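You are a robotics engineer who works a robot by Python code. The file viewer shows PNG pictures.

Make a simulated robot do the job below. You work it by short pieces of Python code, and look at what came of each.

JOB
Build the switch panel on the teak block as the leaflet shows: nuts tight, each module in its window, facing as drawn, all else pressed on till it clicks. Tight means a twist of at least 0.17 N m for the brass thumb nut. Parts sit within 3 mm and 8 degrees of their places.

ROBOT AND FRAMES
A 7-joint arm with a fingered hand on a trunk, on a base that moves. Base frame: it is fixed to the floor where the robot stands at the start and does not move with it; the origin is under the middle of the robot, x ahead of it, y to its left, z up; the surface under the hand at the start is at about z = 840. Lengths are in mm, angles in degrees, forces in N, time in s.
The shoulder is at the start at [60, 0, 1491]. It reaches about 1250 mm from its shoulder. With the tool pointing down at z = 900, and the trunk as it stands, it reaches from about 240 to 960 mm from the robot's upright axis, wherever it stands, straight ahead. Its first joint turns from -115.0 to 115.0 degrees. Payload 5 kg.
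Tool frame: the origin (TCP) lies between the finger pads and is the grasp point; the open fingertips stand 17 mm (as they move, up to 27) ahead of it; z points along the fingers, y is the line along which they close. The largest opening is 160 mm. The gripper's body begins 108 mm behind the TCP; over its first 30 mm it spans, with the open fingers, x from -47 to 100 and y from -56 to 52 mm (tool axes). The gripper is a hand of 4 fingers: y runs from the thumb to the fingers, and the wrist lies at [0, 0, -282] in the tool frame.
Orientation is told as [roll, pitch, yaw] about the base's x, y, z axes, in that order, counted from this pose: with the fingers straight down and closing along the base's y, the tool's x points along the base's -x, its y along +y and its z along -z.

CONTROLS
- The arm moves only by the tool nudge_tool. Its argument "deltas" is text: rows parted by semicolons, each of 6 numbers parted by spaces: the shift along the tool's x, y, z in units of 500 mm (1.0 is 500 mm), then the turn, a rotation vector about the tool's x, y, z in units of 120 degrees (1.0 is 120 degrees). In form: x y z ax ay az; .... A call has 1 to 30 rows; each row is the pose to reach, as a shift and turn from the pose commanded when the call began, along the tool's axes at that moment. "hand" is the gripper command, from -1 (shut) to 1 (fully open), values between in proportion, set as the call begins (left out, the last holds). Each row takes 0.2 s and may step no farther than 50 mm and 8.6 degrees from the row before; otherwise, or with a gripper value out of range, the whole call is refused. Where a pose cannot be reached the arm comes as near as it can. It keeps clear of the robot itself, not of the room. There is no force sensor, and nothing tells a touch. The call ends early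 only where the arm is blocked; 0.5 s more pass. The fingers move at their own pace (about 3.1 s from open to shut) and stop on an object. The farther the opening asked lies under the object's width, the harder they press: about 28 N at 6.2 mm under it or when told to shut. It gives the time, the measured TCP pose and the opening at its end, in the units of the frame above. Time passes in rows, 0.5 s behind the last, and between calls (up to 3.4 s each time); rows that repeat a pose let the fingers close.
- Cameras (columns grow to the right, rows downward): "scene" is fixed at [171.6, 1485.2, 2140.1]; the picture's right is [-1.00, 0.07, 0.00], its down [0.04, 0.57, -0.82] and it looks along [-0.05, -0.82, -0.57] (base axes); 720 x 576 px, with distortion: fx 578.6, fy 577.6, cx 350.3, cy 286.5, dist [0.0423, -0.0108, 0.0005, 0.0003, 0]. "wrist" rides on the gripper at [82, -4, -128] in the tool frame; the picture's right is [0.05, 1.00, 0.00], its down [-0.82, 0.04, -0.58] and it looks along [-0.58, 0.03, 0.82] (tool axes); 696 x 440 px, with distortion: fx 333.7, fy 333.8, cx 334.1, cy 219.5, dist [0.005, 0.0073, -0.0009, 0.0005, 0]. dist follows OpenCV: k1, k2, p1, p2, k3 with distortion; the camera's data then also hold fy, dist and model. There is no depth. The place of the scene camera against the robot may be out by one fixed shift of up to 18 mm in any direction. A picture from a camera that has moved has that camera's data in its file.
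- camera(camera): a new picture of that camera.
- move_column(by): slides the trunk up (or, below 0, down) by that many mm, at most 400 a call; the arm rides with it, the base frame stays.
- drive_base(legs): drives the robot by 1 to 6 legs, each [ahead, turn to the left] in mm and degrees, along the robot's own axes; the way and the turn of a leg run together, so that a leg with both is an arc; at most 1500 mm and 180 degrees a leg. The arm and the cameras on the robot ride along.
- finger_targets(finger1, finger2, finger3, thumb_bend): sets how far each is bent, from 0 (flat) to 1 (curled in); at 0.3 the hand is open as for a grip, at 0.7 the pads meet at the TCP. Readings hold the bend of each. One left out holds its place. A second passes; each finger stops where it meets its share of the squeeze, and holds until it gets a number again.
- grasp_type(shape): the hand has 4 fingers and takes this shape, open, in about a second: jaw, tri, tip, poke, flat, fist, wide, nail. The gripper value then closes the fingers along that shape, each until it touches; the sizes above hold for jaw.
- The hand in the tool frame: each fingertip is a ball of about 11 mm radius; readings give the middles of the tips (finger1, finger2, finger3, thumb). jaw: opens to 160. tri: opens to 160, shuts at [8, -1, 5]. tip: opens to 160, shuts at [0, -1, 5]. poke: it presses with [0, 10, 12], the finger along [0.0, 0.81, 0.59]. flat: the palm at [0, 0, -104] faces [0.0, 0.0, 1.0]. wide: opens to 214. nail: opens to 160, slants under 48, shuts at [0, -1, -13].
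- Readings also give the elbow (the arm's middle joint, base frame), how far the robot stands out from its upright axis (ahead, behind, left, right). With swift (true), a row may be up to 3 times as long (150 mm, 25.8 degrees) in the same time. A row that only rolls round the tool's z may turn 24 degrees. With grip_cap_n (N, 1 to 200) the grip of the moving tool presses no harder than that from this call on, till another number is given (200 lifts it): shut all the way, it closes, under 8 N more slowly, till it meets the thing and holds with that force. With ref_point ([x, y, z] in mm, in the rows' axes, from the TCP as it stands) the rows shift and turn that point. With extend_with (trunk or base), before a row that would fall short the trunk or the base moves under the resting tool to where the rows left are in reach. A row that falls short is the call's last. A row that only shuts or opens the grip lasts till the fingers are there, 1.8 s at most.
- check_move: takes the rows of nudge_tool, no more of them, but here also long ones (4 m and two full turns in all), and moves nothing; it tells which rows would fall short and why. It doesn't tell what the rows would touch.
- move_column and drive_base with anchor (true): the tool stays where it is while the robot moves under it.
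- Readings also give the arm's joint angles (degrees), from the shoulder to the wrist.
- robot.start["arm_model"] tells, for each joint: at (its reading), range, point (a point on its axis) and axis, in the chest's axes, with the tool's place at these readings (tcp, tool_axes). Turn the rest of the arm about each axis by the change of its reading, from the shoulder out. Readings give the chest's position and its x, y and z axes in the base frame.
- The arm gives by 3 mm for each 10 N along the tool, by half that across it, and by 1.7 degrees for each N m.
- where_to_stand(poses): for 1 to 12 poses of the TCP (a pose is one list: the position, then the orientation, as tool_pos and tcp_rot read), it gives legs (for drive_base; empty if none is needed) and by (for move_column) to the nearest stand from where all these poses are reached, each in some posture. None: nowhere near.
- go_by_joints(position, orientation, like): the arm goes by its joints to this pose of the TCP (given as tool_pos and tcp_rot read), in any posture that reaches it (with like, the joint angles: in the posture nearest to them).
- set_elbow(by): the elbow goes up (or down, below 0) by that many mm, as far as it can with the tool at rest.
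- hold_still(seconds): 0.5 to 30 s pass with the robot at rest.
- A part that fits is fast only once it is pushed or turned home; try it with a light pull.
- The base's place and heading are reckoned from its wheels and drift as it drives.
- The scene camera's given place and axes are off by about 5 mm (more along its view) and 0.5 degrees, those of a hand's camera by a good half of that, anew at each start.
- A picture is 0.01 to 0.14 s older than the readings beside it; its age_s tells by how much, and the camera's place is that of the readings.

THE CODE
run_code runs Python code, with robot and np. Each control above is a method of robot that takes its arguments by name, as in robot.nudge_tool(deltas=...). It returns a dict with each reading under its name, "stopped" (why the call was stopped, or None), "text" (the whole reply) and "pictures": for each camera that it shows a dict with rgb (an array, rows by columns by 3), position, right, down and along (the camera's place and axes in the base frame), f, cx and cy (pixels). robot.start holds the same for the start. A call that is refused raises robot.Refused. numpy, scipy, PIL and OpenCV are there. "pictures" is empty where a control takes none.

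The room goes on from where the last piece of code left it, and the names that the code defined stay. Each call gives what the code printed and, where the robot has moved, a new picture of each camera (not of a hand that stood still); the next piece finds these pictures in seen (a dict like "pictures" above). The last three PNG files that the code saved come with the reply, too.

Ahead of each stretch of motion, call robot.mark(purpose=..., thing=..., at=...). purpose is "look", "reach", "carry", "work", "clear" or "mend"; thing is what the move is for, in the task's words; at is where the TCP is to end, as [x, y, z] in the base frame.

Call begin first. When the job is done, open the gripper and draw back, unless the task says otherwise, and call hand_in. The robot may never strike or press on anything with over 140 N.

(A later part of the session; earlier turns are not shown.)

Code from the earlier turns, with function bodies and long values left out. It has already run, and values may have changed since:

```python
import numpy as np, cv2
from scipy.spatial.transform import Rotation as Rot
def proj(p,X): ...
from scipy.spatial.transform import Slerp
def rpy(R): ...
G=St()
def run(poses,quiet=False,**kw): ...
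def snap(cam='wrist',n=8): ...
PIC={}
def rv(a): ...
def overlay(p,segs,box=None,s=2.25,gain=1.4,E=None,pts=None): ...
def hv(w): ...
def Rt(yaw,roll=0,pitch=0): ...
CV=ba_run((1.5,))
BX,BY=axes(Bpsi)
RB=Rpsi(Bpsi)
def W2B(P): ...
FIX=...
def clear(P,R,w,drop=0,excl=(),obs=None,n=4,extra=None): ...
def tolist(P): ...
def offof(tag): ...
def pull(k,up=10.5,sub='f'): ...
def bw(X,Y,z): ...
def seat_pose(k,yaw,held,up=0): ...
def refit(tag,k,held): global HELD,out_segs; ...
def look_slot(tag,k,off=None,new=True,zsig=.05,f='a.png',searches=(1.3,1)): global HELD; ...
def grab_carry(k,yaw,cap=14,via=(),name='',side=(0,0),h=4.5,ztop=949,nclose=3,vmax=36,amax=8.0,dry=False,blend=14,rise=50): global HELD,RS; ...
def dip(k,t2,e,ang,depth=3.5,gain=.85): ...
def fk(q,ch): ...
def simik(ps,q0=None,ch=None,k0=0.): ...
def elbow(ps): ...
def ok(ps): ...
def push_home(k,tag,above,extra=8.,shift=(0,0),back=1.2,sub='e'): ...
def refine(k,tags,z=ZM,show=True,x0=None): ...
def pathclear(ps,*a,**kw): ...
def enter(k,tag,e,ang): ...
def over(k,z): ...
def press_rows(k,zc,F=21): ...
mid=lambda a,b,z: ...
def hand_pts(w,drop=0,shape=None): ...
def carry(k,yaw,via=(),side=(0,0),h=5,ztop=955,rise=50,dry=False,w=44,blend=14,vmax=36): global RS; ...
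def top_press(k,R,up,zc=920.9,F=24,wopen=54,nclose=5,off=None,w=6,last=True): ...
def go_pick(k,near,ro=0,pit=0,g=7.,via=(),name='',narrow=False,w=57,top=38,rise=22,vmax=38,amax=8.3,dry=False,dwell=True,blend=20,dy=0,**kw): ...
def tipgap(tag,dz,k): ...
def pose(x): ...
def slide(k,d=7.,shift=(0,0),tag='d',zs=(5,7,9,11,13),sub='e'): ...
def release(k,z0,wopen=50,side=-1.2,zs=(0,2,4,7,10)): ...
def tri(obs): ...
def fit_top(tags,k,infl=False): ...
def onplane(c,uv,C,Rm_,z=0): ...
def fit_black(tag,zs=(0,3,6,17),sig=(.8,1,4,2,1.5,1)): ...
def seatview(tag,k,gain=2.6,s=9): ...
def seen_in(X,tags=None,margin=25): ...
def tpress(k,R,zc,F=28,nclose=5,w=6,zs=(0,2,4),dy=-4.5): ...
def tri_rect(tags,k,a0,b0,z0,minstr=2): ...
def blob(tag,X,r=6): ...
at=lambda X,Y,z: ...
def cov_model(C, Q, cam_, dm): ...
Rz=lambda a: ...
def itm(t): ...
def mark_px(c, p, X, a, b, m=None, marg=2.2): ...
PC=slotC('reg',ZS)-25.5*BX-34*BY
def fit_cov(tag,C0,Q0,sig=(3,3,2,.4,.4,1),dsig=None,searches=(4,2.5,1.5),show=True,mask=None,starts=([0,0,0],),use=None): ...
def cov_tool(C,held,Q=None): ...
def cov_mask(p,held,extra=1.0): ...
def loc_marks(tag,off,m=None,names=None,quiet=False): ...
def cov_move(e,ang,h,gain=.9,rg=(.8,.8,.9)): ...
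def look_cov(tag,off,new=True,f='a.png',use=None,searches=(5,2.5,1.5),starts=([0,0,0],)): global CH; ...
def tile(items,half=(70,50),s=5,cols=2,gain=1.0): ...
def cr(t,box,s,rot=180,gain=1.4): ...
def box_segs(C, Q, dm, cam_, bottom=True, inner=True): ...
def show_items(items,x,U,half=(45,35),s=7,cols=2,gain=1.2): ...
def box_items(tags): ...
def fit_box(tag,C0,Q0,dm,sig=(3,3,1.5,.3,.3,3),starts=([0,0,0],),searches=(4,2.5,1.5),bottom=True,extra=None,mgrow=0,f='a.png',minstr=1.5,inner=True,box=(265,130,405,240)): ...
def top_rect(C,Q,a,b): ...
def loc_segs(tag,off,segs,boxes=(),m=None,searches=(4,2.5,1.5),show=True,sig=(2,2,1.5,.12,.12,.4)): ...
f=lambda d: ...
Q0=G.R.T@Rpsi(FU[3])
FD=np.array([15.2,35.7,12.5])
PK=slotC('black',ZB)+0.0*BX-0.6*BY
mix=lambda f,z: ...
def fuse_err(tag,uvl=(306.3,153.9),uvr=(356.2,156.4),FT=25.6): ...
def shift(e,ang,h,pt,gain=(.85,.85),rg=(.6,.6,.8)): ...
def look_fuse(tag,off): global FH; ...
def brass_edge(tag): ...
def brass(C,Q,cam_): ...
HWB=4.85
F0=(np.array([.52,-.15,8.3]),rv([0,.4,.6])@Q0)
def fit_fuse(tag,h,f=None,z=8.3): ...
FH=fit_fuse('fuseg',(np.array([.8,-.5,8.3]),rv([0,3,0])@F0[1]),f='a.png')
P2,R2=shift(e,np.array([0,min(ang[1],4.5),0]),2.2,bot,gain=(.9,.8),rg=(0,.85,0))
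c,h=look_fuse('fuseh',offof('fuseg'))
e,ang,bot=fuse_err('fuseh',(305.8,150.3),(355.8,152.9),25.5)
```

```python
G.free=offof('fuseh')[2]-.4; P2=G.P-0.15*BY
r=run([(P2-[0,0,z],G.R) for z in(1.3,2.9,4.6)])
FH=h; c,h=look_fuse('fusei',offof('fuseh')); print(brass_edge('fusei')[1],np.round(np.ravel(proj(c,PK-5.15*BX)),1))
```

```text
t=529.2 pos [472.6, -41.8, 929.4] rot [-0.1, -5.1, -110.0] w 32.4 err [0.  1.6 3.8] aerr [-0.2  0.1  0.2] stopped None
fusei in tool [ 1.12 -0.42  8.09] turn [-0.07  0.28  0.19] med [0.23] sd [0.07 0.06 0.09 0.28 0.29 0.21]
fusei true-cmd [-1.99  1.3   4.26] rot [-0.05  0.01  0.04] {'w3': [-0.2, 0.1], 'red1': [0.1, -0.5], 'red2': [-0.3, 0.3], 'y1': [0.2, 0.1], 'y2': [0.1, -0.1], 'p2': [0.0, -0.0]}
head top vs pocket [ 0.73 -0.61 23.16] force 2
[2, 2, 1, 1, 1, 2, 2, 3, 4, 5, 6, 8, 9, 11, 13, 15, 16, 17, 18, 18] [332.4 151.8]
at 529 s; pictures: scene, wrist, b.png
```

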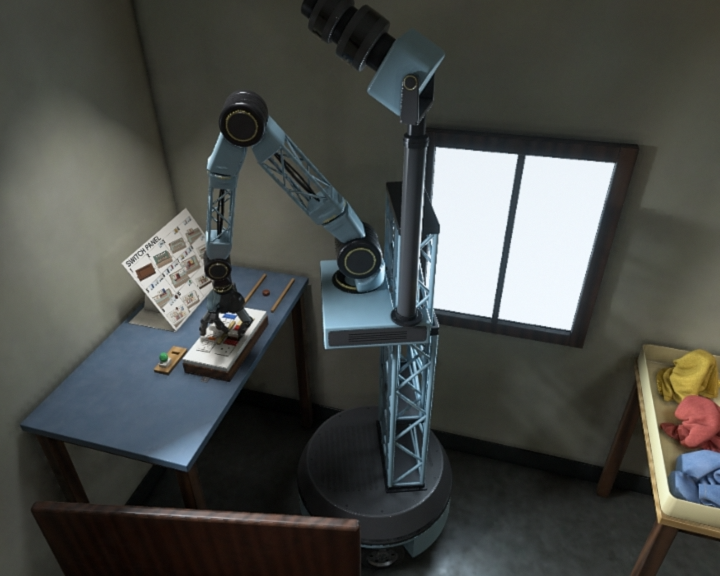

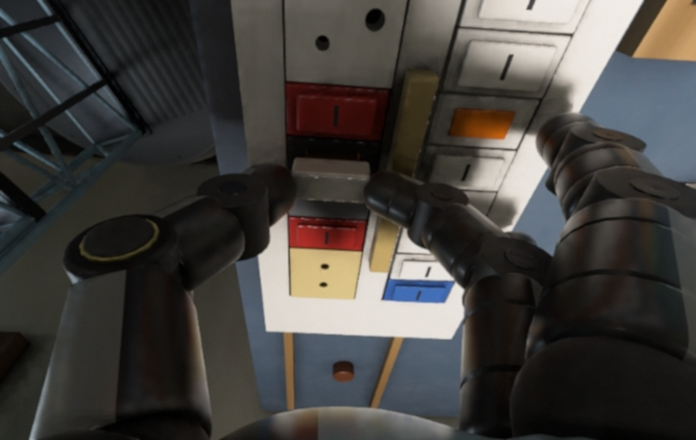

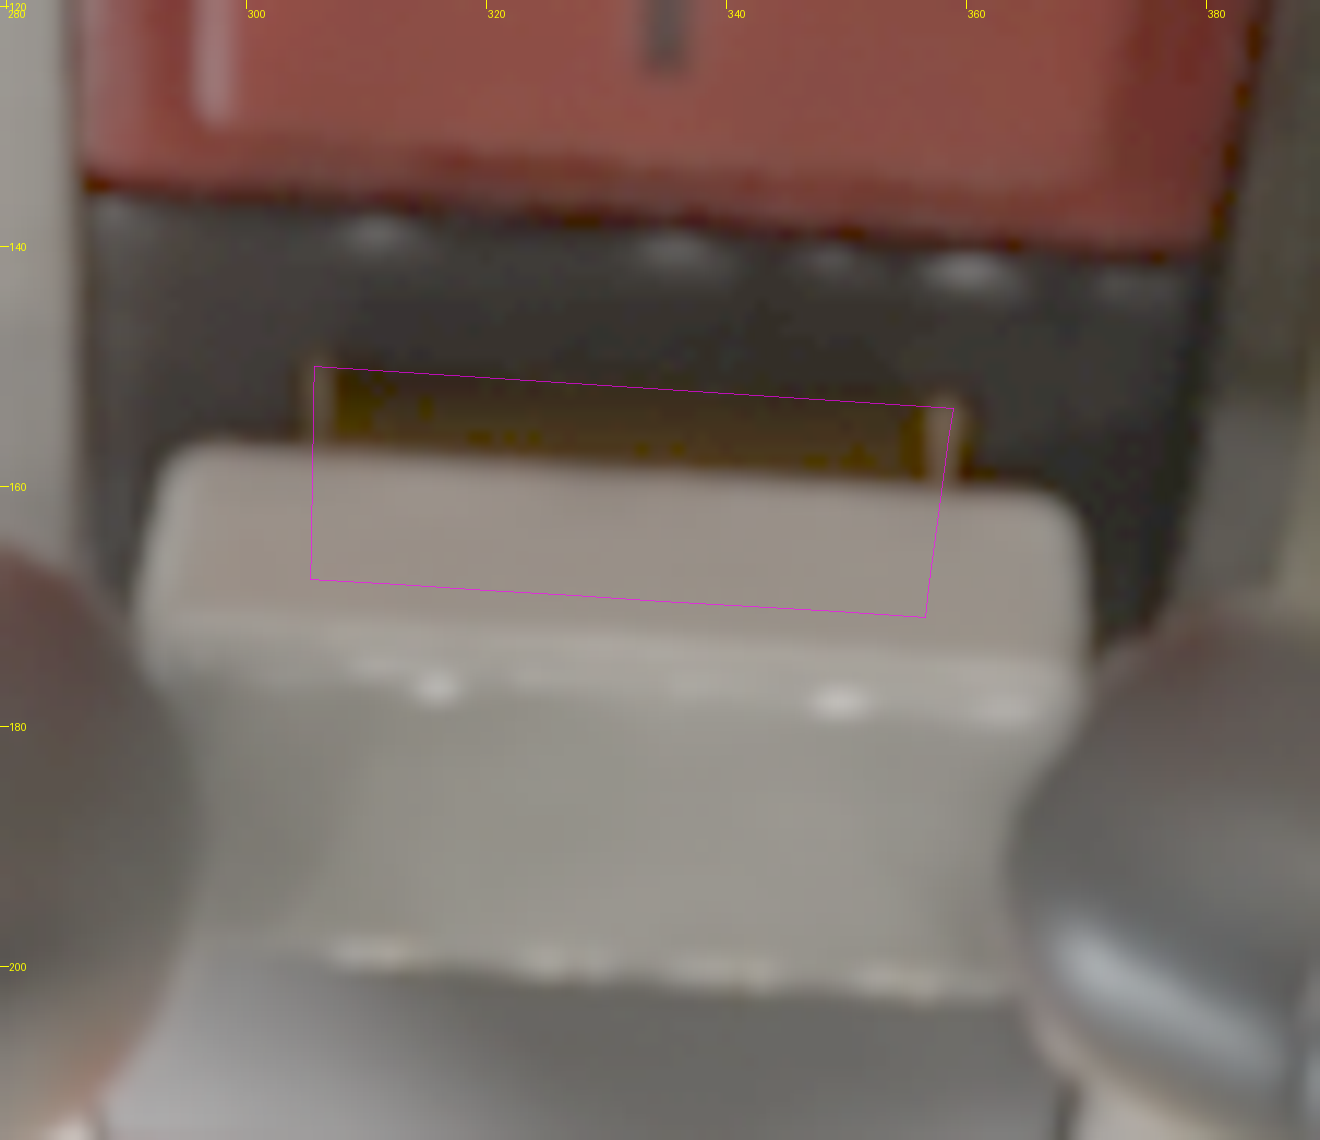

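```python
P2=G.P+0.4*BY-0.2*BX
r=run([(P2-[0,0,z],G.R) for z in(2.5,5.5,8.2,9.2)]); print(r['fingertips'])
FH=h; c,h=look_fuse('fusej',offof('fusei'))
Pt,Rl=c['T']; f2=Pt+Rl@PIC['fusej']['tips'][1]; print('finger ball',RB.T@(f2-np.r_[PC[:2],905.4]))
```

```text
t=530.2 pos [472.0, -40.3, 923.6] rot [0.1, -5.0, -110.2] w 33.5 err [-1.   3.1  7.2] aerr [-0.2 -0.1  0. ] stopped None
[[30.0, 94.6, 4.0], [-0.5, 24.5, 5.3], [-29.4, 94.0, 3.7], [0.2, -28.6, 3.9]]
fusej in tool [ 0.64 -0.88  7.9 ] turn [-0.17  0.32  0.75] med [0.31] sd [0.07 0.06 0.09 0.29 0.3  0.22]
fusej true-cmd [-2.17  1.22  8.43] rot [-0.07  0.02 -0.03] {'w3': [-0.0, 0.0], 'red1': [0.0, -0.8], 'red2': [-0.4, 0.7], 'y1': [0.1, 0.1], 'y2': [0.0, -0.0], 'p2': [0.0, -0.0]}
head top vs pocket [ 1.13 -0.76 18.36] force 16
finger ball [-11.1   -9.99  14.28]
at 530 s; pictures: scene, wrist, b.png
```

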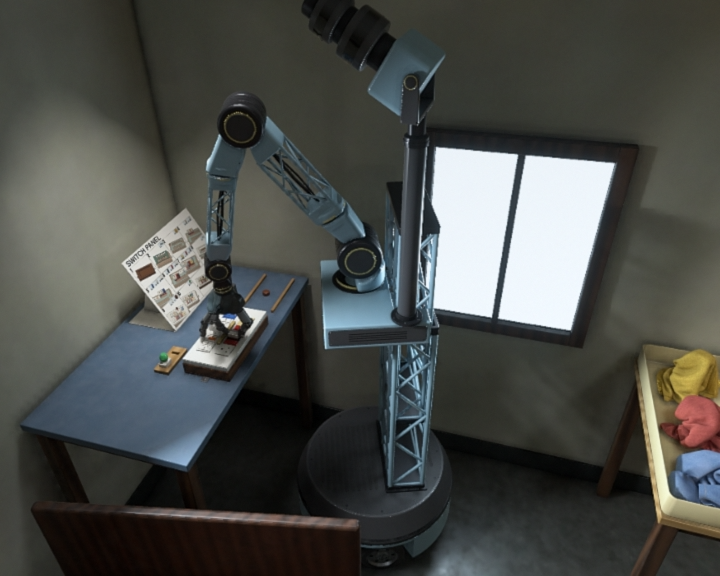

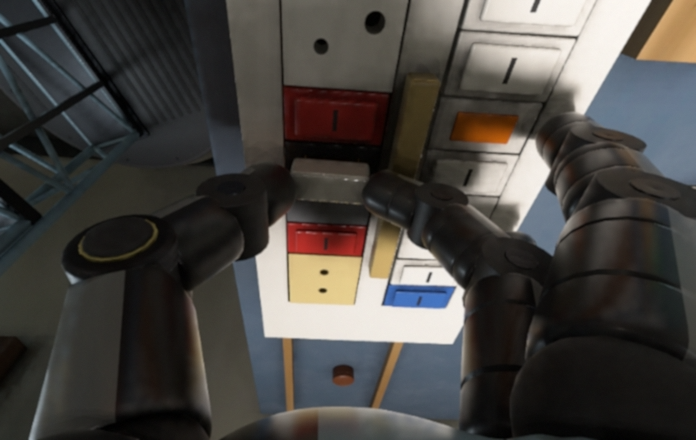

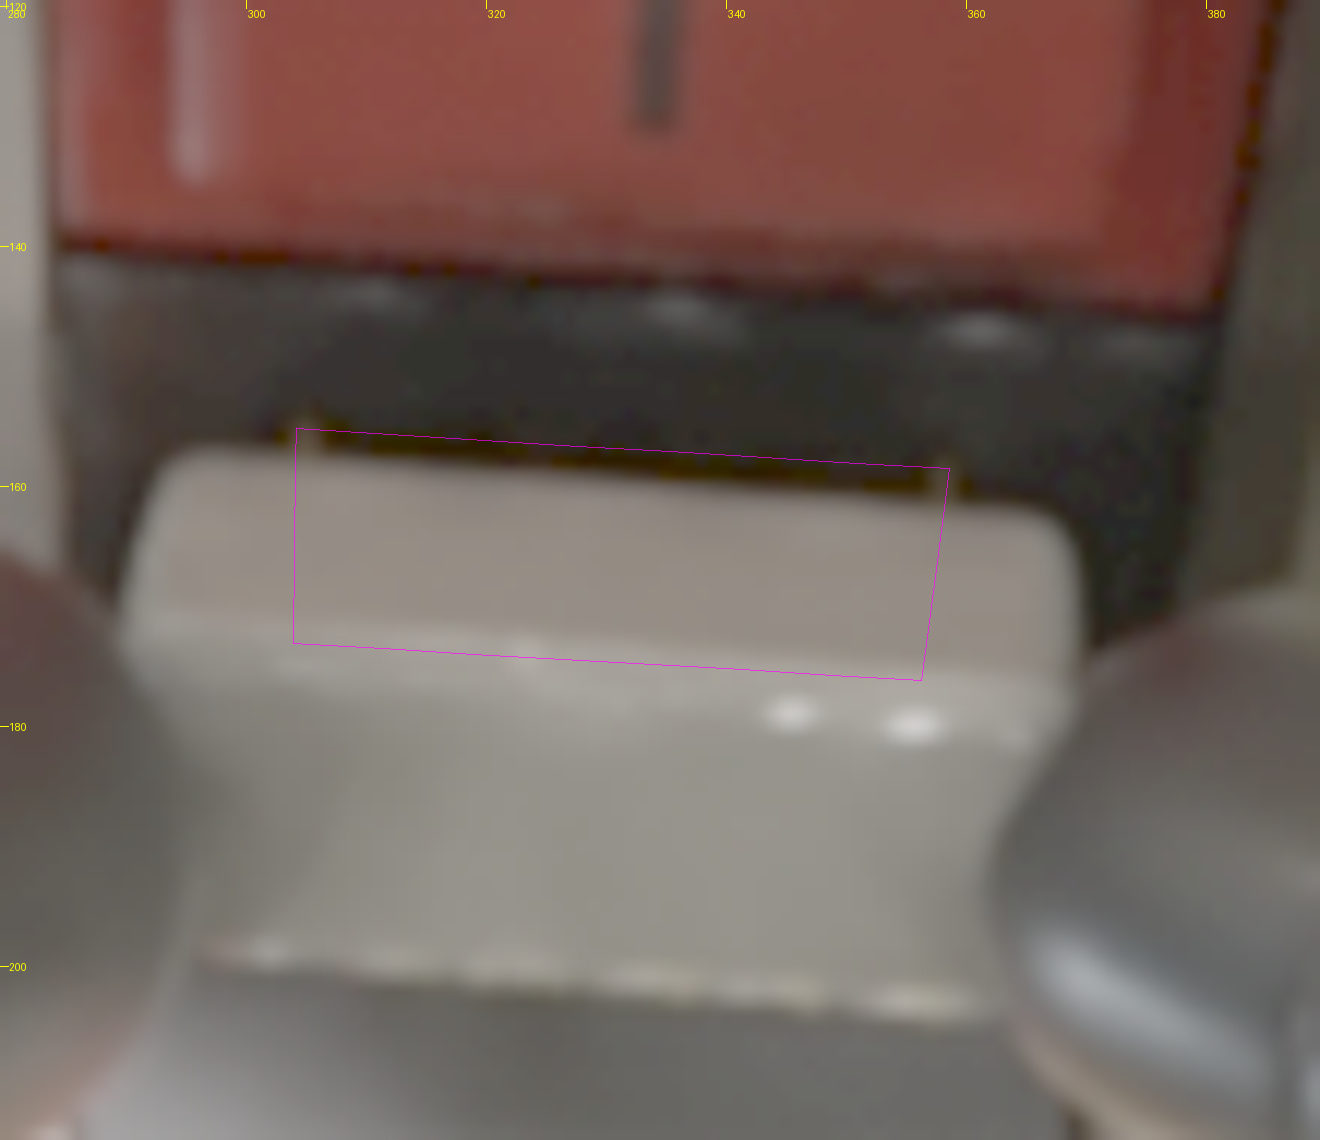

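```python
import inspect
print(G.last['text'])
from PIL import Image
p=snap('wrist',16); Image.fromarray(p['rgb']).resize((1392,880),Image.LANCZOS).save('a.png')
s=snap('scene',8); Image.fromarray(s['rgb']).resize((1440,1152),Image.LANCZOS).save('b.png')
print(FIX)
```

```text
clock: 530.2
tool_pos: [472.0, -40.3, 923.6]
tcp_rot: [0.1, -5.0, -110.2]
gripper_width: 33.5
shape: tip
bend: [0.27, 0.64, 0.27, 0.61]
fingertips: [[30.0, 94.6, 4.0], [-0.5, 24.5, 5.3], [-29.4, 94.0, 3.7], [0.2, -28.6, 3.9]]
joint angles: [-1.5, 30.9, -4.4, 138.2, -11.6, 12.6, 29.1]
elbow: [352.1, 1.5, 1648.0]
joints allow a turn about the tool's z of: [220.0, -260.0]
trunk travel left (down, up): [-597.0, 393.0]
robot x, y, heading: [-0.7, -2.7, -0.3]
stands out: [588.0, 310.0, 350.0, 350.0]
chest position: [-1.9, 1.5, 1242.7]
chest axes: [[1.0, -0.003, 0.0005], [0.003, 1.0, -0.0003], [-0.0005, 0.0003, 1.0]]
{'table': [(array([656.92, -98.43, 824.39]), array([[-0.36,  0.93,  0.  ],
       [-0.93, -0.36,  0.  ],
       [ 0.  ,  0.  ,  1.  ]]), (495.0, 260.0, np.float64(15.0)))], 'block': [(array([498.6 , -64.34, 859.47]), array([[-0.36,  0.93,  0.  ],
       [-0.93, -0.36,  0.  ],
       [ 0.  ,  0.  ,  1.  ]]), (154.5, 81.0, np.float64(20.078195068402522))), (array([498.6 , -64.34, 881.05]), array([[-0.36,  0.93,  0.  ],
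       [-0.93, -0.36,  0.  ],
       [ 0.  ,  0.  ,  1.  ]]), (142.0, 68.0, np.float64(1.5)))], 'leaflet': [(array([ 687.11, -386.47,  968.17]), array([[-0.35,  0.47, -0.81],
       [-0.94, -0.18,  0.31],
       [ 0.  ,  0.87,  0.5 ]]), (213, 150, 3)), (array([ 701.81, -364.79,  840.89]), array([[-0.36,  0.93,  0.  ],
       [-0.93, -0.36,  0.  ],
       [ 0.  ,  0.  ,  1.  ]]), (192.5, 97.5, np.float64(1.5))), (array([ 748.48, -382.73,  924.39]), array([[-0.36,  0.93,  0.  ],
       [-0.93, -0.36,  0.  ],
       [ 0.  ,  0.  ,  1.  ]]), (122.5, 47.5, np.float64(85.0)))], 'wall': [(array([ 936.83, -232.84, 1250.  ]), array([[-0.36,  0.93,  0.  ],
       [-0.93, -0.36,  0.  ],
       [ 0.  ,  0.  ,  1.  ]]), (750.0, 37.5, 1250.0))], 'wallR': [(array([ 259.57, -546.69, 1250.  ]), array([[-0.36,  0.93,  0.  ],
       [-0.93, -0.36,  0.  ],
       [ 0.  ,  0.  ,  1.  ]]), (64.0, 550.0, 1250.0))], 'cover': [(array([498.78, -65.2 , 887.8 ]), array([[-0.36,  0.93,  0.  ],
       [-0.93, -0.36,  0.  ],
       [ 0.  ,  0.  ,  1.  ]]), (151.5, 78, 8)), (array([498.78, -65.2 , 900.7 ]), array([[-0.36,  0.93,  0.  ],
       [-0.93, -0.36,  0.  ],
       [ 0.  ,  0.  ,  1.  ]]), (60.5, 6, 4.9))], 'board': [(array([681.21,  -5.99, 846.3 ]), array([[-0.36,  0.93,  0.  ],
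       [-0.93, -0.36,  0.  ],
       [ 0.  ,  0.  ,  1.  ]]), (60.0, 25.5, np.float64(6.904574114875857)))], 'lamp': [(array([691.8 ,  21.54, 852.39]), array([[-0.36,  0.93,  0.  ],
       [-0.93, -0.36,  0.  ],
       [ 0.  ,  0.  ,  1.  ]]), (17.5, 14.5, np.float64(13.0))), (array([692.65,  21.54, 869.5 ]), array([[-0.36,  0.93,  0.  ],
       [-0.93, -0.36,  0.  ],
       [ 0.  ,  0.  ,  1.  ]]), (13.7, 13.7, 30))], 'fuse': [(array([671.19, -34.31, 859.18]), array([[-0.36,  0.93,  0.  ],
       [-0.93, -0.36,  0.  ],
       [ 0.  ,  0.  ,  1.  ]]), (7.7, 17.6, 6))], 'battens': [(array([ 432.72, -379.17,  844.39]), array([[-0.36,  0.93,  0.  ],
       [-0.93, -0.36,  0.  ],
       [ 0.  ,  0.  ,  1.  ]]), (112.5, 6.5, np.float64(5.0))), (array([ 332.39, -340.59,  844.39]), array([[-0.36,  0.93,  0.  ],
       [-0.93, -0.36,  0.  ],
       [ 0.  ,  0.  ,  1.  ]]), (112.5, 6.0, np.float64(5.0)))], 'knob': [(array([ 388.5 , -356.27,  846.89]), array([[-0.36,  0.93,  0.  ],
       [-0.93, -0.36,  0.  ],
       [ 0.  ,  0.  ,  1.  ]]), (14.0, 14.0, np.float64(7.5)))], 'nuts': [(array([567.16,  44.29, 887.55]), array([[-0.36,  0.93,  0.  ],
       [-0.93, -0.36,  0.  ],
       [ 0.  ,  0.  ,  1.  ]]), (12, 12, 5.5)), (array([ 442.18, -177.64,  887.55]), array([[-0.36,  0.93,  0.  ],
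       [-0.93, -0.36,  0.  ],
       [ 0.  ,  0.  ,  1.  ]]), (12, 12, 5.5))], 'shaft': [(array([ 521.48, -101.46,  903.4 ]), array([[-0.36,  0.93,  0.  ],
       [-0.93, -0.36,  0.  ],
       [ 0.  ,  0.  ,  1.  ]]), (3.6, 3.6, 6.2))], 'rockers': [(array([562.66,   5.65, 899.8 ]), array([[-0.36,  0.93,  0.  ],
       [-0.93, -0.36,  0.  ],
       [ 0.  ,  0.  ,  1.  ]]), (8.9, 17.6, 1.9)), (array([553.51, -18.15, 899.8 ]), array([[-0.36,  0.93,  0.  ],
       [-0.93, -0.36,  0.  ],
       [ 0.  ,  0.  ,  1.  ]]), (8.9, 17.6, 1.9)), (array([535.21, -65.76, 899.8 ]), array([[-0.36,  0.93,  0.  ],
       [-0.93, -0.36,  0.  ],
       [ 0.  ,  0.  ,  1.  ]]), (8.9, 17.6, 1.9)), (array([ 507.75, -137.16,  899.8 ]), array([[-0.36,  0.93,  0.  ],
       [-0.93, -0.36,  0.  ],
       [ 0.  ,  0.  ,  1.  ]]), (8.9, 17.6, 1.9)), (array([ 498.6 , -160.96,  899.8 ]), array([[-0.36,  0.93,  0.  ],
       [-0.93, -0.36,  0.  ],
       [ 0.  ,  0.  ,  1.  ]]), (8.9, 17.6, 1.9)), (array([480.89, -17.55, 899.8 ]), array([[-0.36,  0.93,  0.  ],
       [-0.93, -0.36,  0.  ],
       [ 0.  ,  0.  ,  1.  ]]), (8.9, 17.6, 1.9)), (array([453.43, -88.95, 899.8 ]), array([[-0.36,  0.93,  0.  ],
       [-0.93, -0.36,  0.  ],
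       [ 0.  ,  0.  ,  1.  ]]), (8.9, 17.6, 1.9))]}
at 530 s; pictures: a.png, b.png
```

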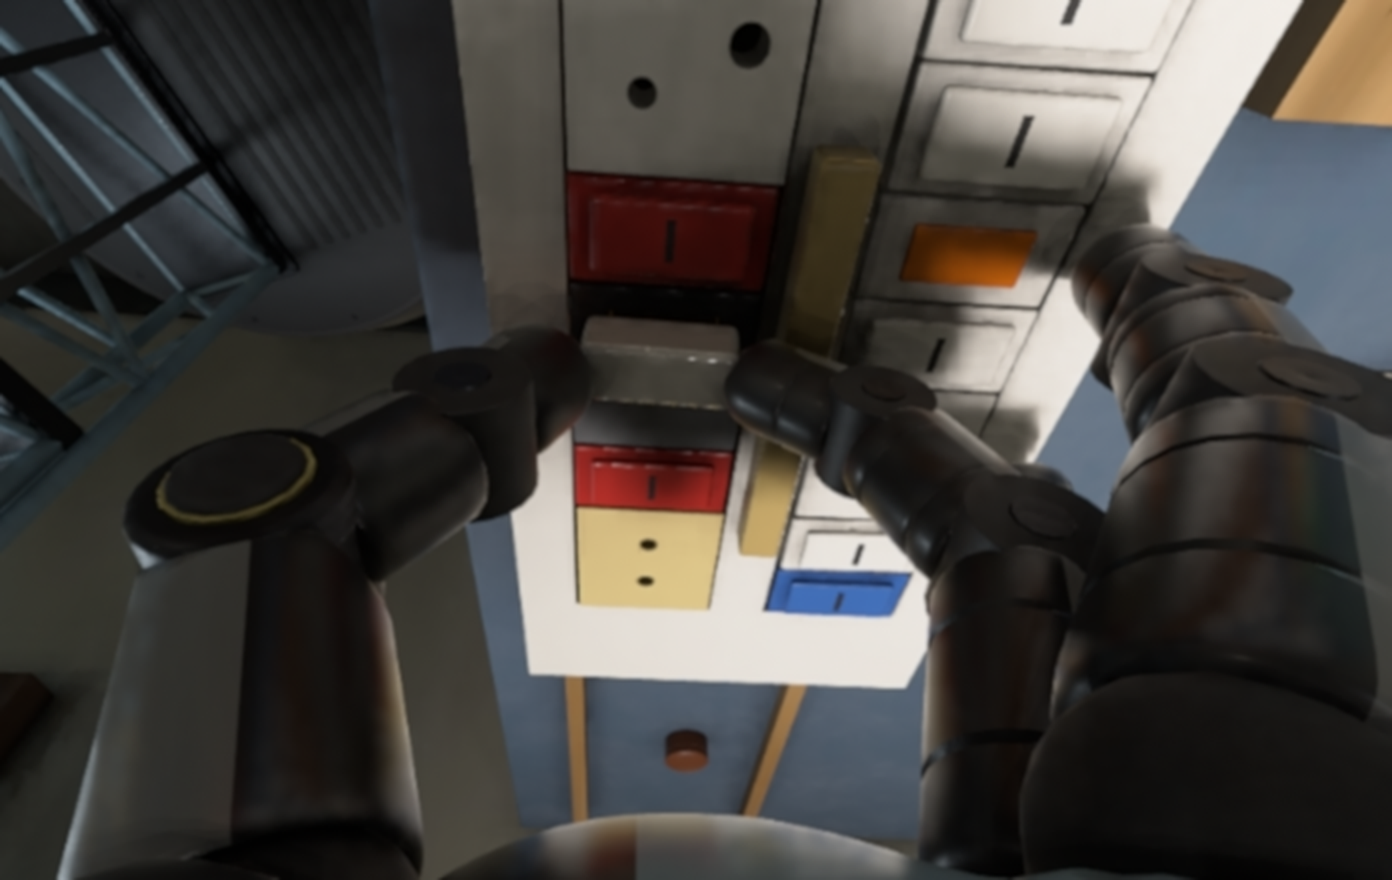

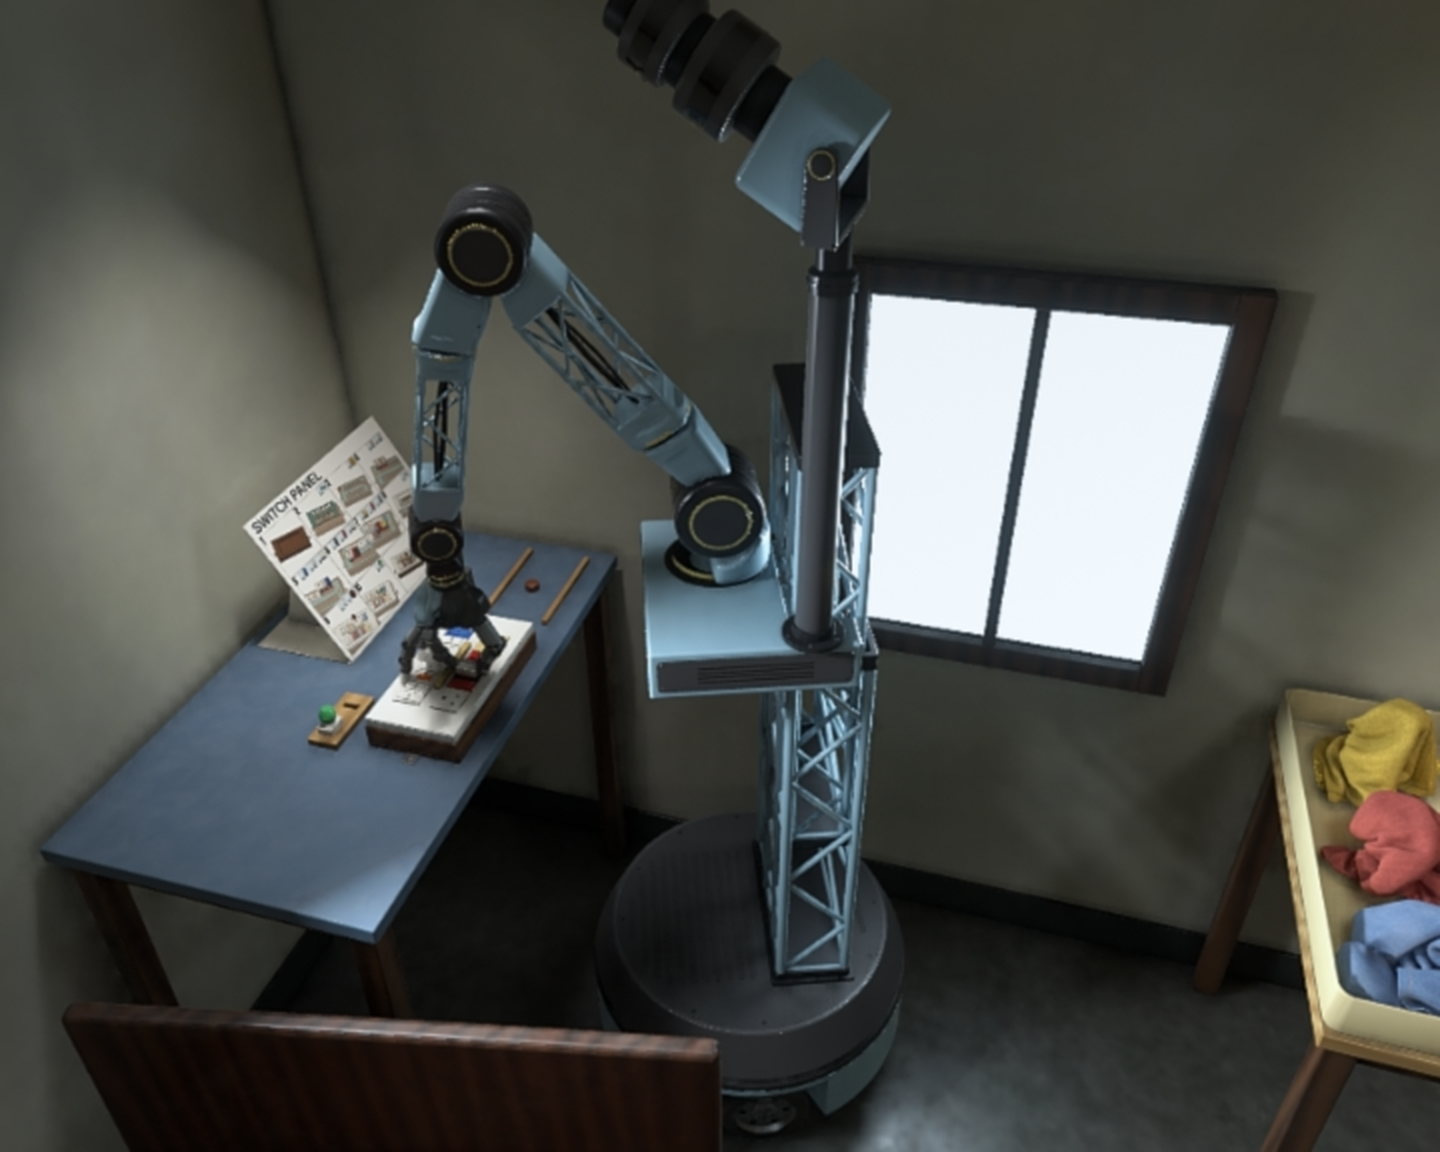

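```python
print('cmd',G.P,rpy(G.R),'PK',PK,W2B(PK),'FH',FH[0],Rot.from_matrix(FH[1]).as_euler('xyz',degrees=True),'free',G.free,'off',G.off)
print(offof('fusej'))
for l in G.log[-8:]: print(np.round(l[0],1),l[2]['tool_pos'],l[2]['gripper_width'],l[2]['clock'])
print(list(PIC.keys())[-40:])
```

```text
cmd [473.04 -43.37 916.36] [  -0.11   -4.84 -110.19] PK [471.18 -41.14 898.5 ] [-11.82 -33.93 898.5 ] FH [ 1.12 -0.42  8.09] [-179.85   -6.02 -179.15] free 3.6528929806772568 off [-1.2  0.2  1.6]
[-2.17  1.22  8.43]
[472.1 -42.4 938.8] [469.0, -43.1, 939.6] 32.6 523.6
[474.1 -42.  932.1] [473.3, -41.5, 933.6] 32.6 524.2
[473.6 -43.2 927.1] [472.2, -42.8, 929.8] 32.6 525.3
[473.4 -43.5 926.1] [472.3, -42.6, 929.7] 32.1 526.6
[472.7 -45.1 930.3] [472.5, -43.9, 933.2] 32.1 527.5
[472.7 -43.5 930.2] [472.6, -42.1, 934.0] 32.2 528.3
[472.6 -43.4 925.6] [472.6, -41.8, 929.4] 32.4 529.2
[473.  -43.4 916.4] [472.0, -40.3, 923.6] 33.5 530.2
['red2b', 'red2c', 'red2d', 'red2e', 'red2r', 'red2t', 'yellowa', 'yellowb', 'yellowc', 'yellowd', 'yellowe', 'yellowf', 'yellowr', 'yellowt', 'yellowg', 'yellowh', 'yellowi', 'yellowj', 'mods', 'cova', 'covb', 'covc', 'covd', 'cove', 'covf', 'covg', 'covh', 'covi', 'covj', 'covk', 'fusea', 'fuseb', 'fusec', 'fused', 'fusee', 'fusef', 'fuseg', 'fuseh', 'fusei', 'fusej']
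at 530 s; pictures: none, as the robot has not moved
```

```python
off=np.array([-1.2,.8,3.0])
Pr=np.r_[(PK-off+3.0*BY)[:2],942.5-off[2]]
Rr=Rt(-111,0,-3)
robot.mark(purpose='clear',thing='fuse',at=tolist(Pr))
Sl=Slerp([0,1],Rot.from_matrix([G.R,Rr]))
P0=G.P.copy()
ps=[(P0+[0,0,5],G.R),(P0+[0,0,8],G.R),(P0+[0,0,15]+.3*np.r_[(Pr-P0)[:2],0],Sl(.4).as_matrix()),(P0+[0,0,21]+.7*np.r_[(Pr-P0)[:2],0],Sl(.8).as_matrix()),(Pr,Rr)]
r=run(ps,hand=hv(43)); print(r['fingertips'])
PIC['fuser']=snap('wrist',24); c=loc_marks('fuser',off,names=['w3','red1','y1','y2','p2','red2'])
Qf=RB@np.diag([1,1,1.])
overlay(c,top_rect(PK,RB,5.15,13.45)+top_rect(PK+[0,0,18.4],RB,7.6,17.85),(270,90,400,200),10,2.0).save('b.png')
overlay(c,[],(270,90,400,200),10,2.4).save('a.png')
```

```text
t=531.6 pos [473.8, -42.1, 941.4] rot [-0.2, -3.3, -111.0] w 42.0 err [-1.4  0.9  1.9] aerr [-0.2  0.3 -0. ] stopped None
[[30.3, 121.6, -11.7], [-0.5, 30.4, 6.4], [-29.7, 122.1, -11.7], [-0.2, -34.5, 3.9]]
fuser true-cmd [-1.73  1.23  3.5 ] rot [-0.05  0.02  0.05] {'w3': [-0.1, 0.0], 'red1': [0.0, -0.0], 'red2': [-0.1, -0.3], 'y1': [0.1, 0.2], 'y2': [0.0, 0.1], 'p2': [0.0, -0.0]}
at 532 s; pictures: scene, wrist, b.png, a.png
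```

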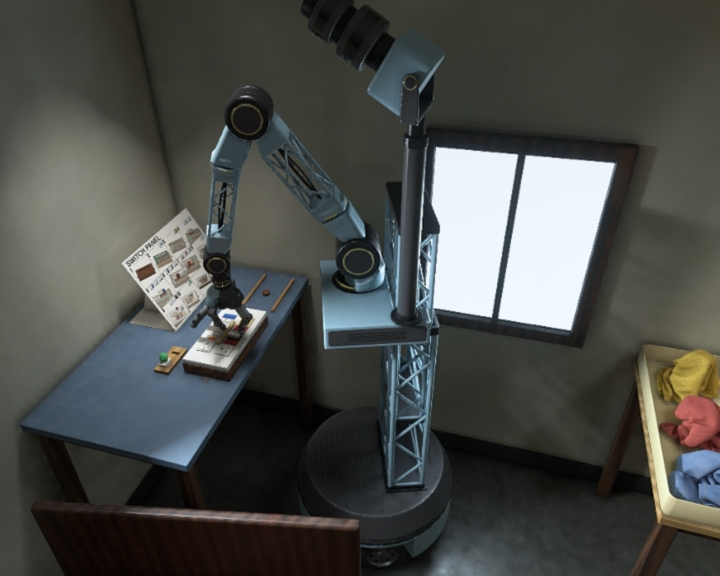

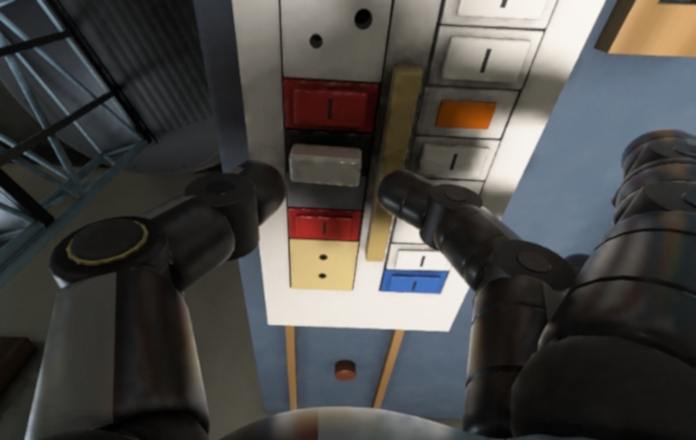

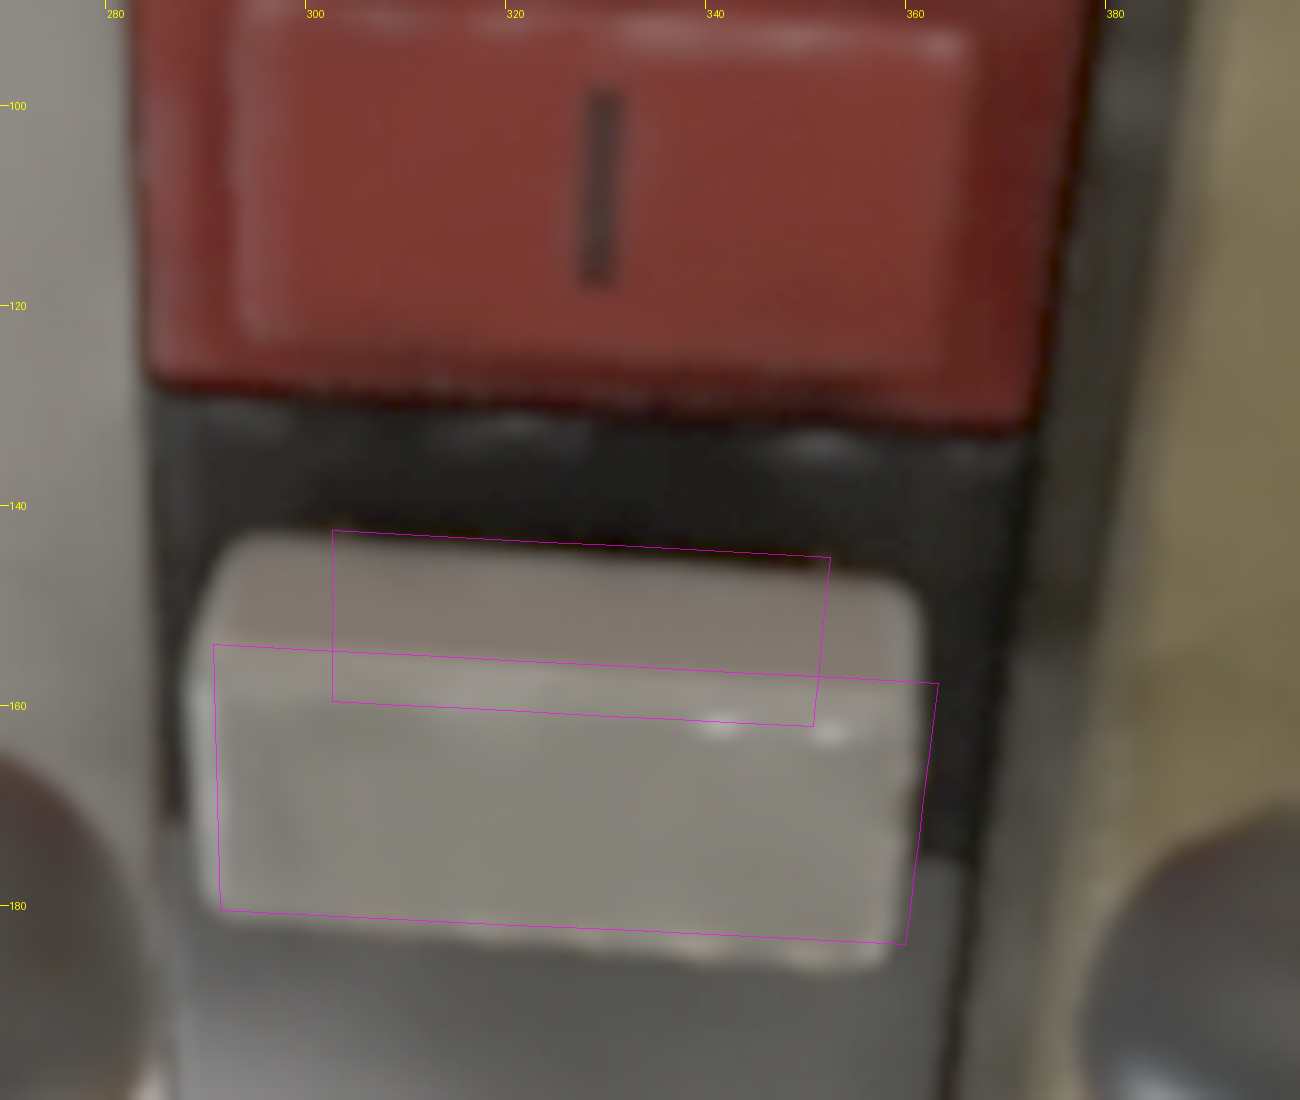

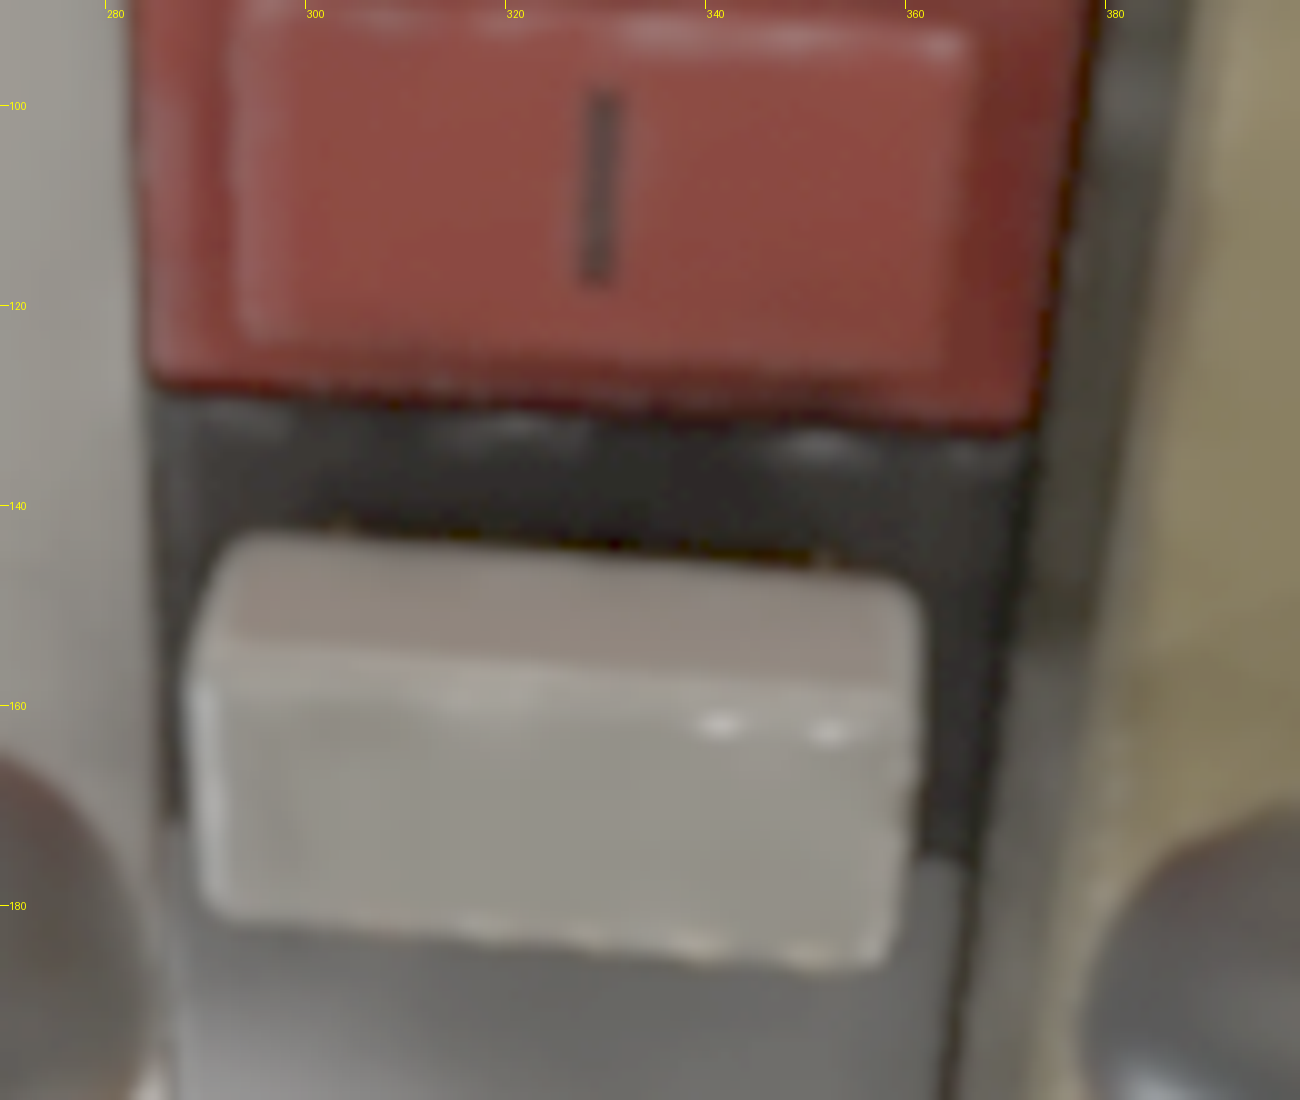

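```python
off=offof('fuser'); R=G.R.copy(); pt=np.array([0,-1,18.])
xy=(PK+.4*BX+3.0*BY-R@pt-off)[:2]; print(xy-G.P[:2])
at=lambda z:np.r_[xy,z-off[2]]
z0=G.P[2]+off[2]; zc=911+19; z1=zc-28*.33
Pr=G.P.copy()
ps=[(Pr+(at(z0)-Pr)*f,R) for f in (1/3,2/3,1,1)]+[(at(z),R) for z in np.linspace(z0,z1,5)[1:]]+[(at(z1-.3),R)]
robot.mark(purpose='work',thing='fuse',at=tolist(at(zc)))
r=run(ps,hand=hv(5),grip_cap_n=200); print(r['fingertips'])
PIC['fuset']=snap('wrist',24); c=loc_marks('fuset',np.array(r['tool_pos'])-G.P+[-.3,.3,1.4],names=['w3','red1','y1','y2','p2','red2'])
print('force',(offof('fuset')[2]-off[2])/.3,'TCP',W2B(c['T'][0]))
overlay(c,top_rect(PK+[0,0,12.5],RB,7.6,17.85)+top_rect(PK,RB,7.6,17.85),(270,110,400,220),10,2.4).save('b.png')
```

```text
[ 1.66 -0.28]
t=534.7 pos [473.1, -40.3, 929.2] rot [-0.6, -2.6, -110.8] w 7.8 err [-3.7  3.  12.2] aerr [0.6 0.4 0.2] stopped None
[[30.3, 120.3, -11.8], [-0.3, 7.0, 3.8], [-30.1, 119.1, -10.0], [-0.3, -11.7, 1.7]]
fuset true-cmd [-4.69  2.97 13.72] rot [-0.02  0.01  0.01] {'w3': [-0.1, 0.0], 'red1': [0.1, 0.3], 'red2': [-0.1, -0.3], 'y1': [0.1, 0.1], 'y2': [0.1, 0.0], 'p2': [0.0, -0.2]}
force 34.06432020865434 TCP [-12.92 -33.32 930.68]
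at 535 s; pictures: scene, wrist, b.png
```

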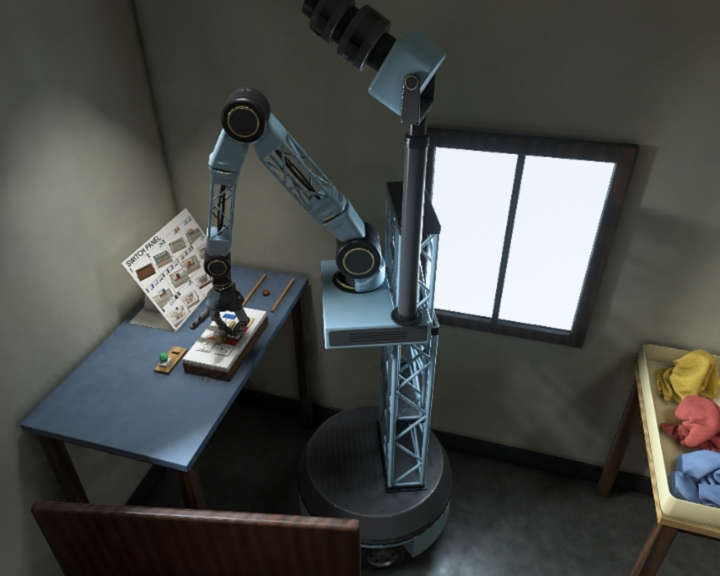

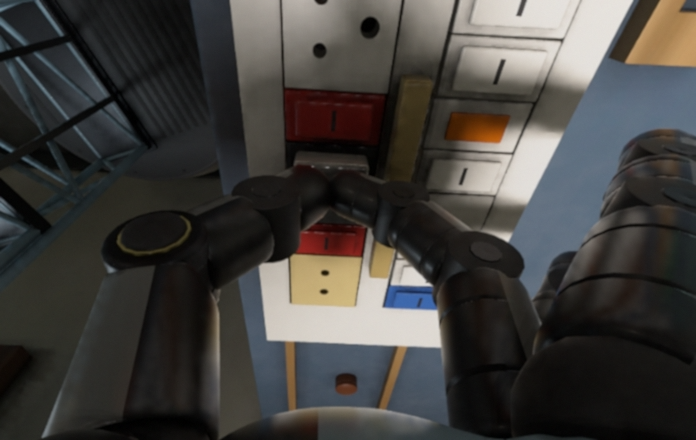

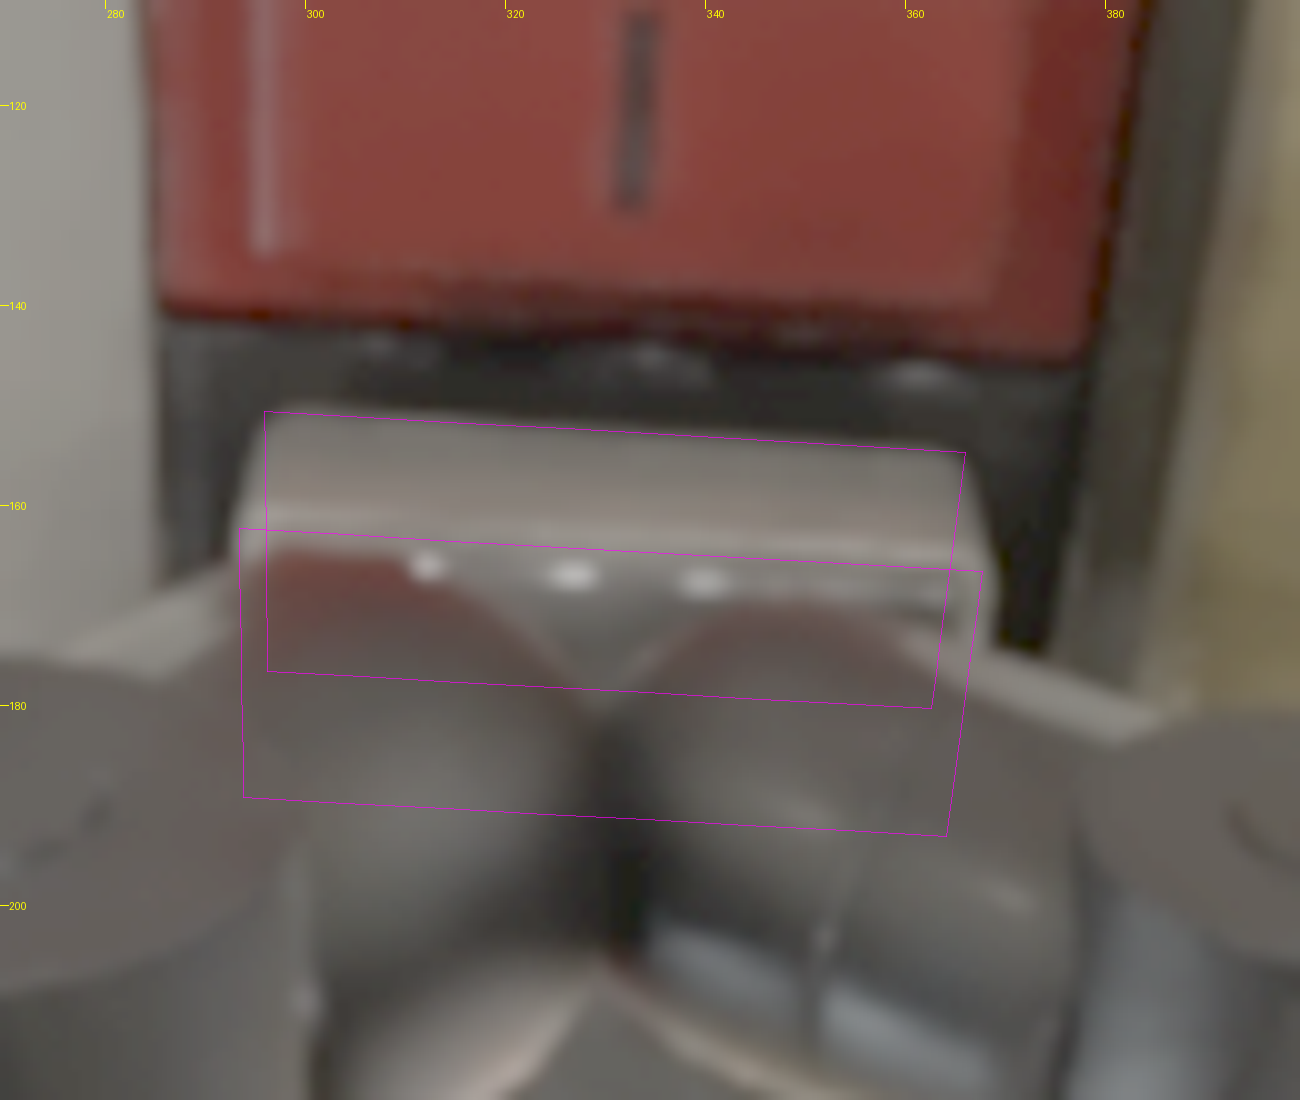

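```python
FIX['fuse']=[(PK+[0,0,6.25],RB,(7.6,17.85,6.25))]
for z in (921,922.5,924):
  for roll in (0,3,-3):
    R=Rt(-111,roll,0); P=np.r_[(PK+1.2*BY)[:2],z]
    print(z,roll,clear(P,R,41,excl=('fuse',),n=2),clear(P,R,34,excl=('fuse',),n=2))
K0=bw(316,2,848)
print(seen_in(K0))
```

```text
921 0 [(-2.1, 'cover', 'f2'), (7.9, 'black', 'f2')] [(-2.1, 'cover', 'f2'), (6.7, 'black', 'f2')]
921 3 [(-3.7, 'cover', 'f2'), (6.3, 'black', 'f2')] [(-3.5, 'cover', 'f2'), (5.2, 'black', 'f2')]
921 -3 [(-0.5, 'cover', 'f2'), (7.3, 'black', 'th')] [(-0.7, 'cover', 'f2'), (5.9, 'black', 'th')]
922.5 0 [(-0.6, 'cover', 'f2'), (9.3, 'black', 'f2')] [(-0.6, 'cover', 'f2'), (8.1, 'black', 'f2')]
922.5 3 [(-2.2, 'cover', 'f2'), (7.7, 'black', 'f2')] [(-2.0, 'cover', 'f2'), (6.7, 'black', 'f2')]
922.5 -3 [(1.0, 'cover', 'f2'), (8.6, 'black', 'th')] [(0.8, 'cover', 'f2'), (7.3, 'black', 'th')]
924 0 [(0.9, 'cover', 'f2'), (10.7, 'black', 'f2')] [(0.9, 'cover', 'f2'), (9.6, 'black', 'f2')]
924 3 [(-0.7, 'cover', 'f2'), (9.0, 'black', 'f2')] [(-0.5, 'cover', 'f2'), (8.2, 'black', 'f2')]
924 -3 [(2.5, 'cover', 'f2'), (9.9, 'black', 'th')] [(2.3, 'cover', 'f2'), (8.7, 'black', 'th')]
[('R16', 303, [381, 319]), ('R17', 319, [233, 330]), ('R19', 325, [317, 343]), ('R20', 322, [403, 334]), ('w3b', 473, [299, 323]), ('w3c', 473, [299, 327]), ('w3d', 471, [299, 329]), ('w3e', 464, [297, 344]), ('w3f', 465, [297, 342]), ('regb', 431, [292, 363]), ('regc', 421, [288, 378]), ('regd', 420, [288, 383]), ('rege', 412, [285, 397]), ('red1b', 484, [346, 400]), ('right2', 276, [447, 39]), ('blackh', 238, [512, 118]), ('red2a', 178, [446, 112]), ('fusec', 462, [346, 382]), ('fused', 461, [342, 389]), ('fusee', 458, [342, 391]), ('fusef', 459, [342, 386]), ('fuseg', 459, [341, 383]), ('fuseh', 465, [342, 365]),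 ('fusei', 463, [343, 368]), ('fusej', 461, [342, 372]), ('fuser', 468, [344, 367]), ('fuset', 462, [345, 381])]
at 535 s; pictures: none, as the robot has not moved
```

```python
K0=bw(316,2,848)
tile([(t,K0) for t in ['red2a','blackh','right2','R16','R20','fuset']],half=(45,35),s=7,cols=2,gain=1.5).save('a.png')
for t in ['red2a','blackh','right2','R16','R20','fuset']: print(t,W2B(CV[t]['position']),PIC[t]['joints'])
```

```text
red2a [ 283.69   69.38 1009.8 ] [32.1, 38.0, -9.5, 132.9, 31.6, 10.9, 65.3]
blackh [ 408.95  113.66 1037.58] [22.6, 44.5, -29.6, 112.8, 46.8, 40.9, 116.5]
right2 [ 362.81   74.28 1110.59] [78.3, 41.0, 47.0, 119.8, -47.9, 40.2, -144.0]
R16 [  69.93   -2.98 1026.06] [13.6, 34.7, -14.3, 138.0, 37.2, 10.1, -29.7]
R20 [  52.46   11.56 1033.8 ] [12.1, 34.0, -14.1, 137.7, 42.0, 11.9, -25.0]
fuset [ -96.46  -35.86 1053.77] [3.6, 30.1, -0.2, 138.0, -9.7, 13.4, 26.3]
at 535 s; pictures: a.png
```

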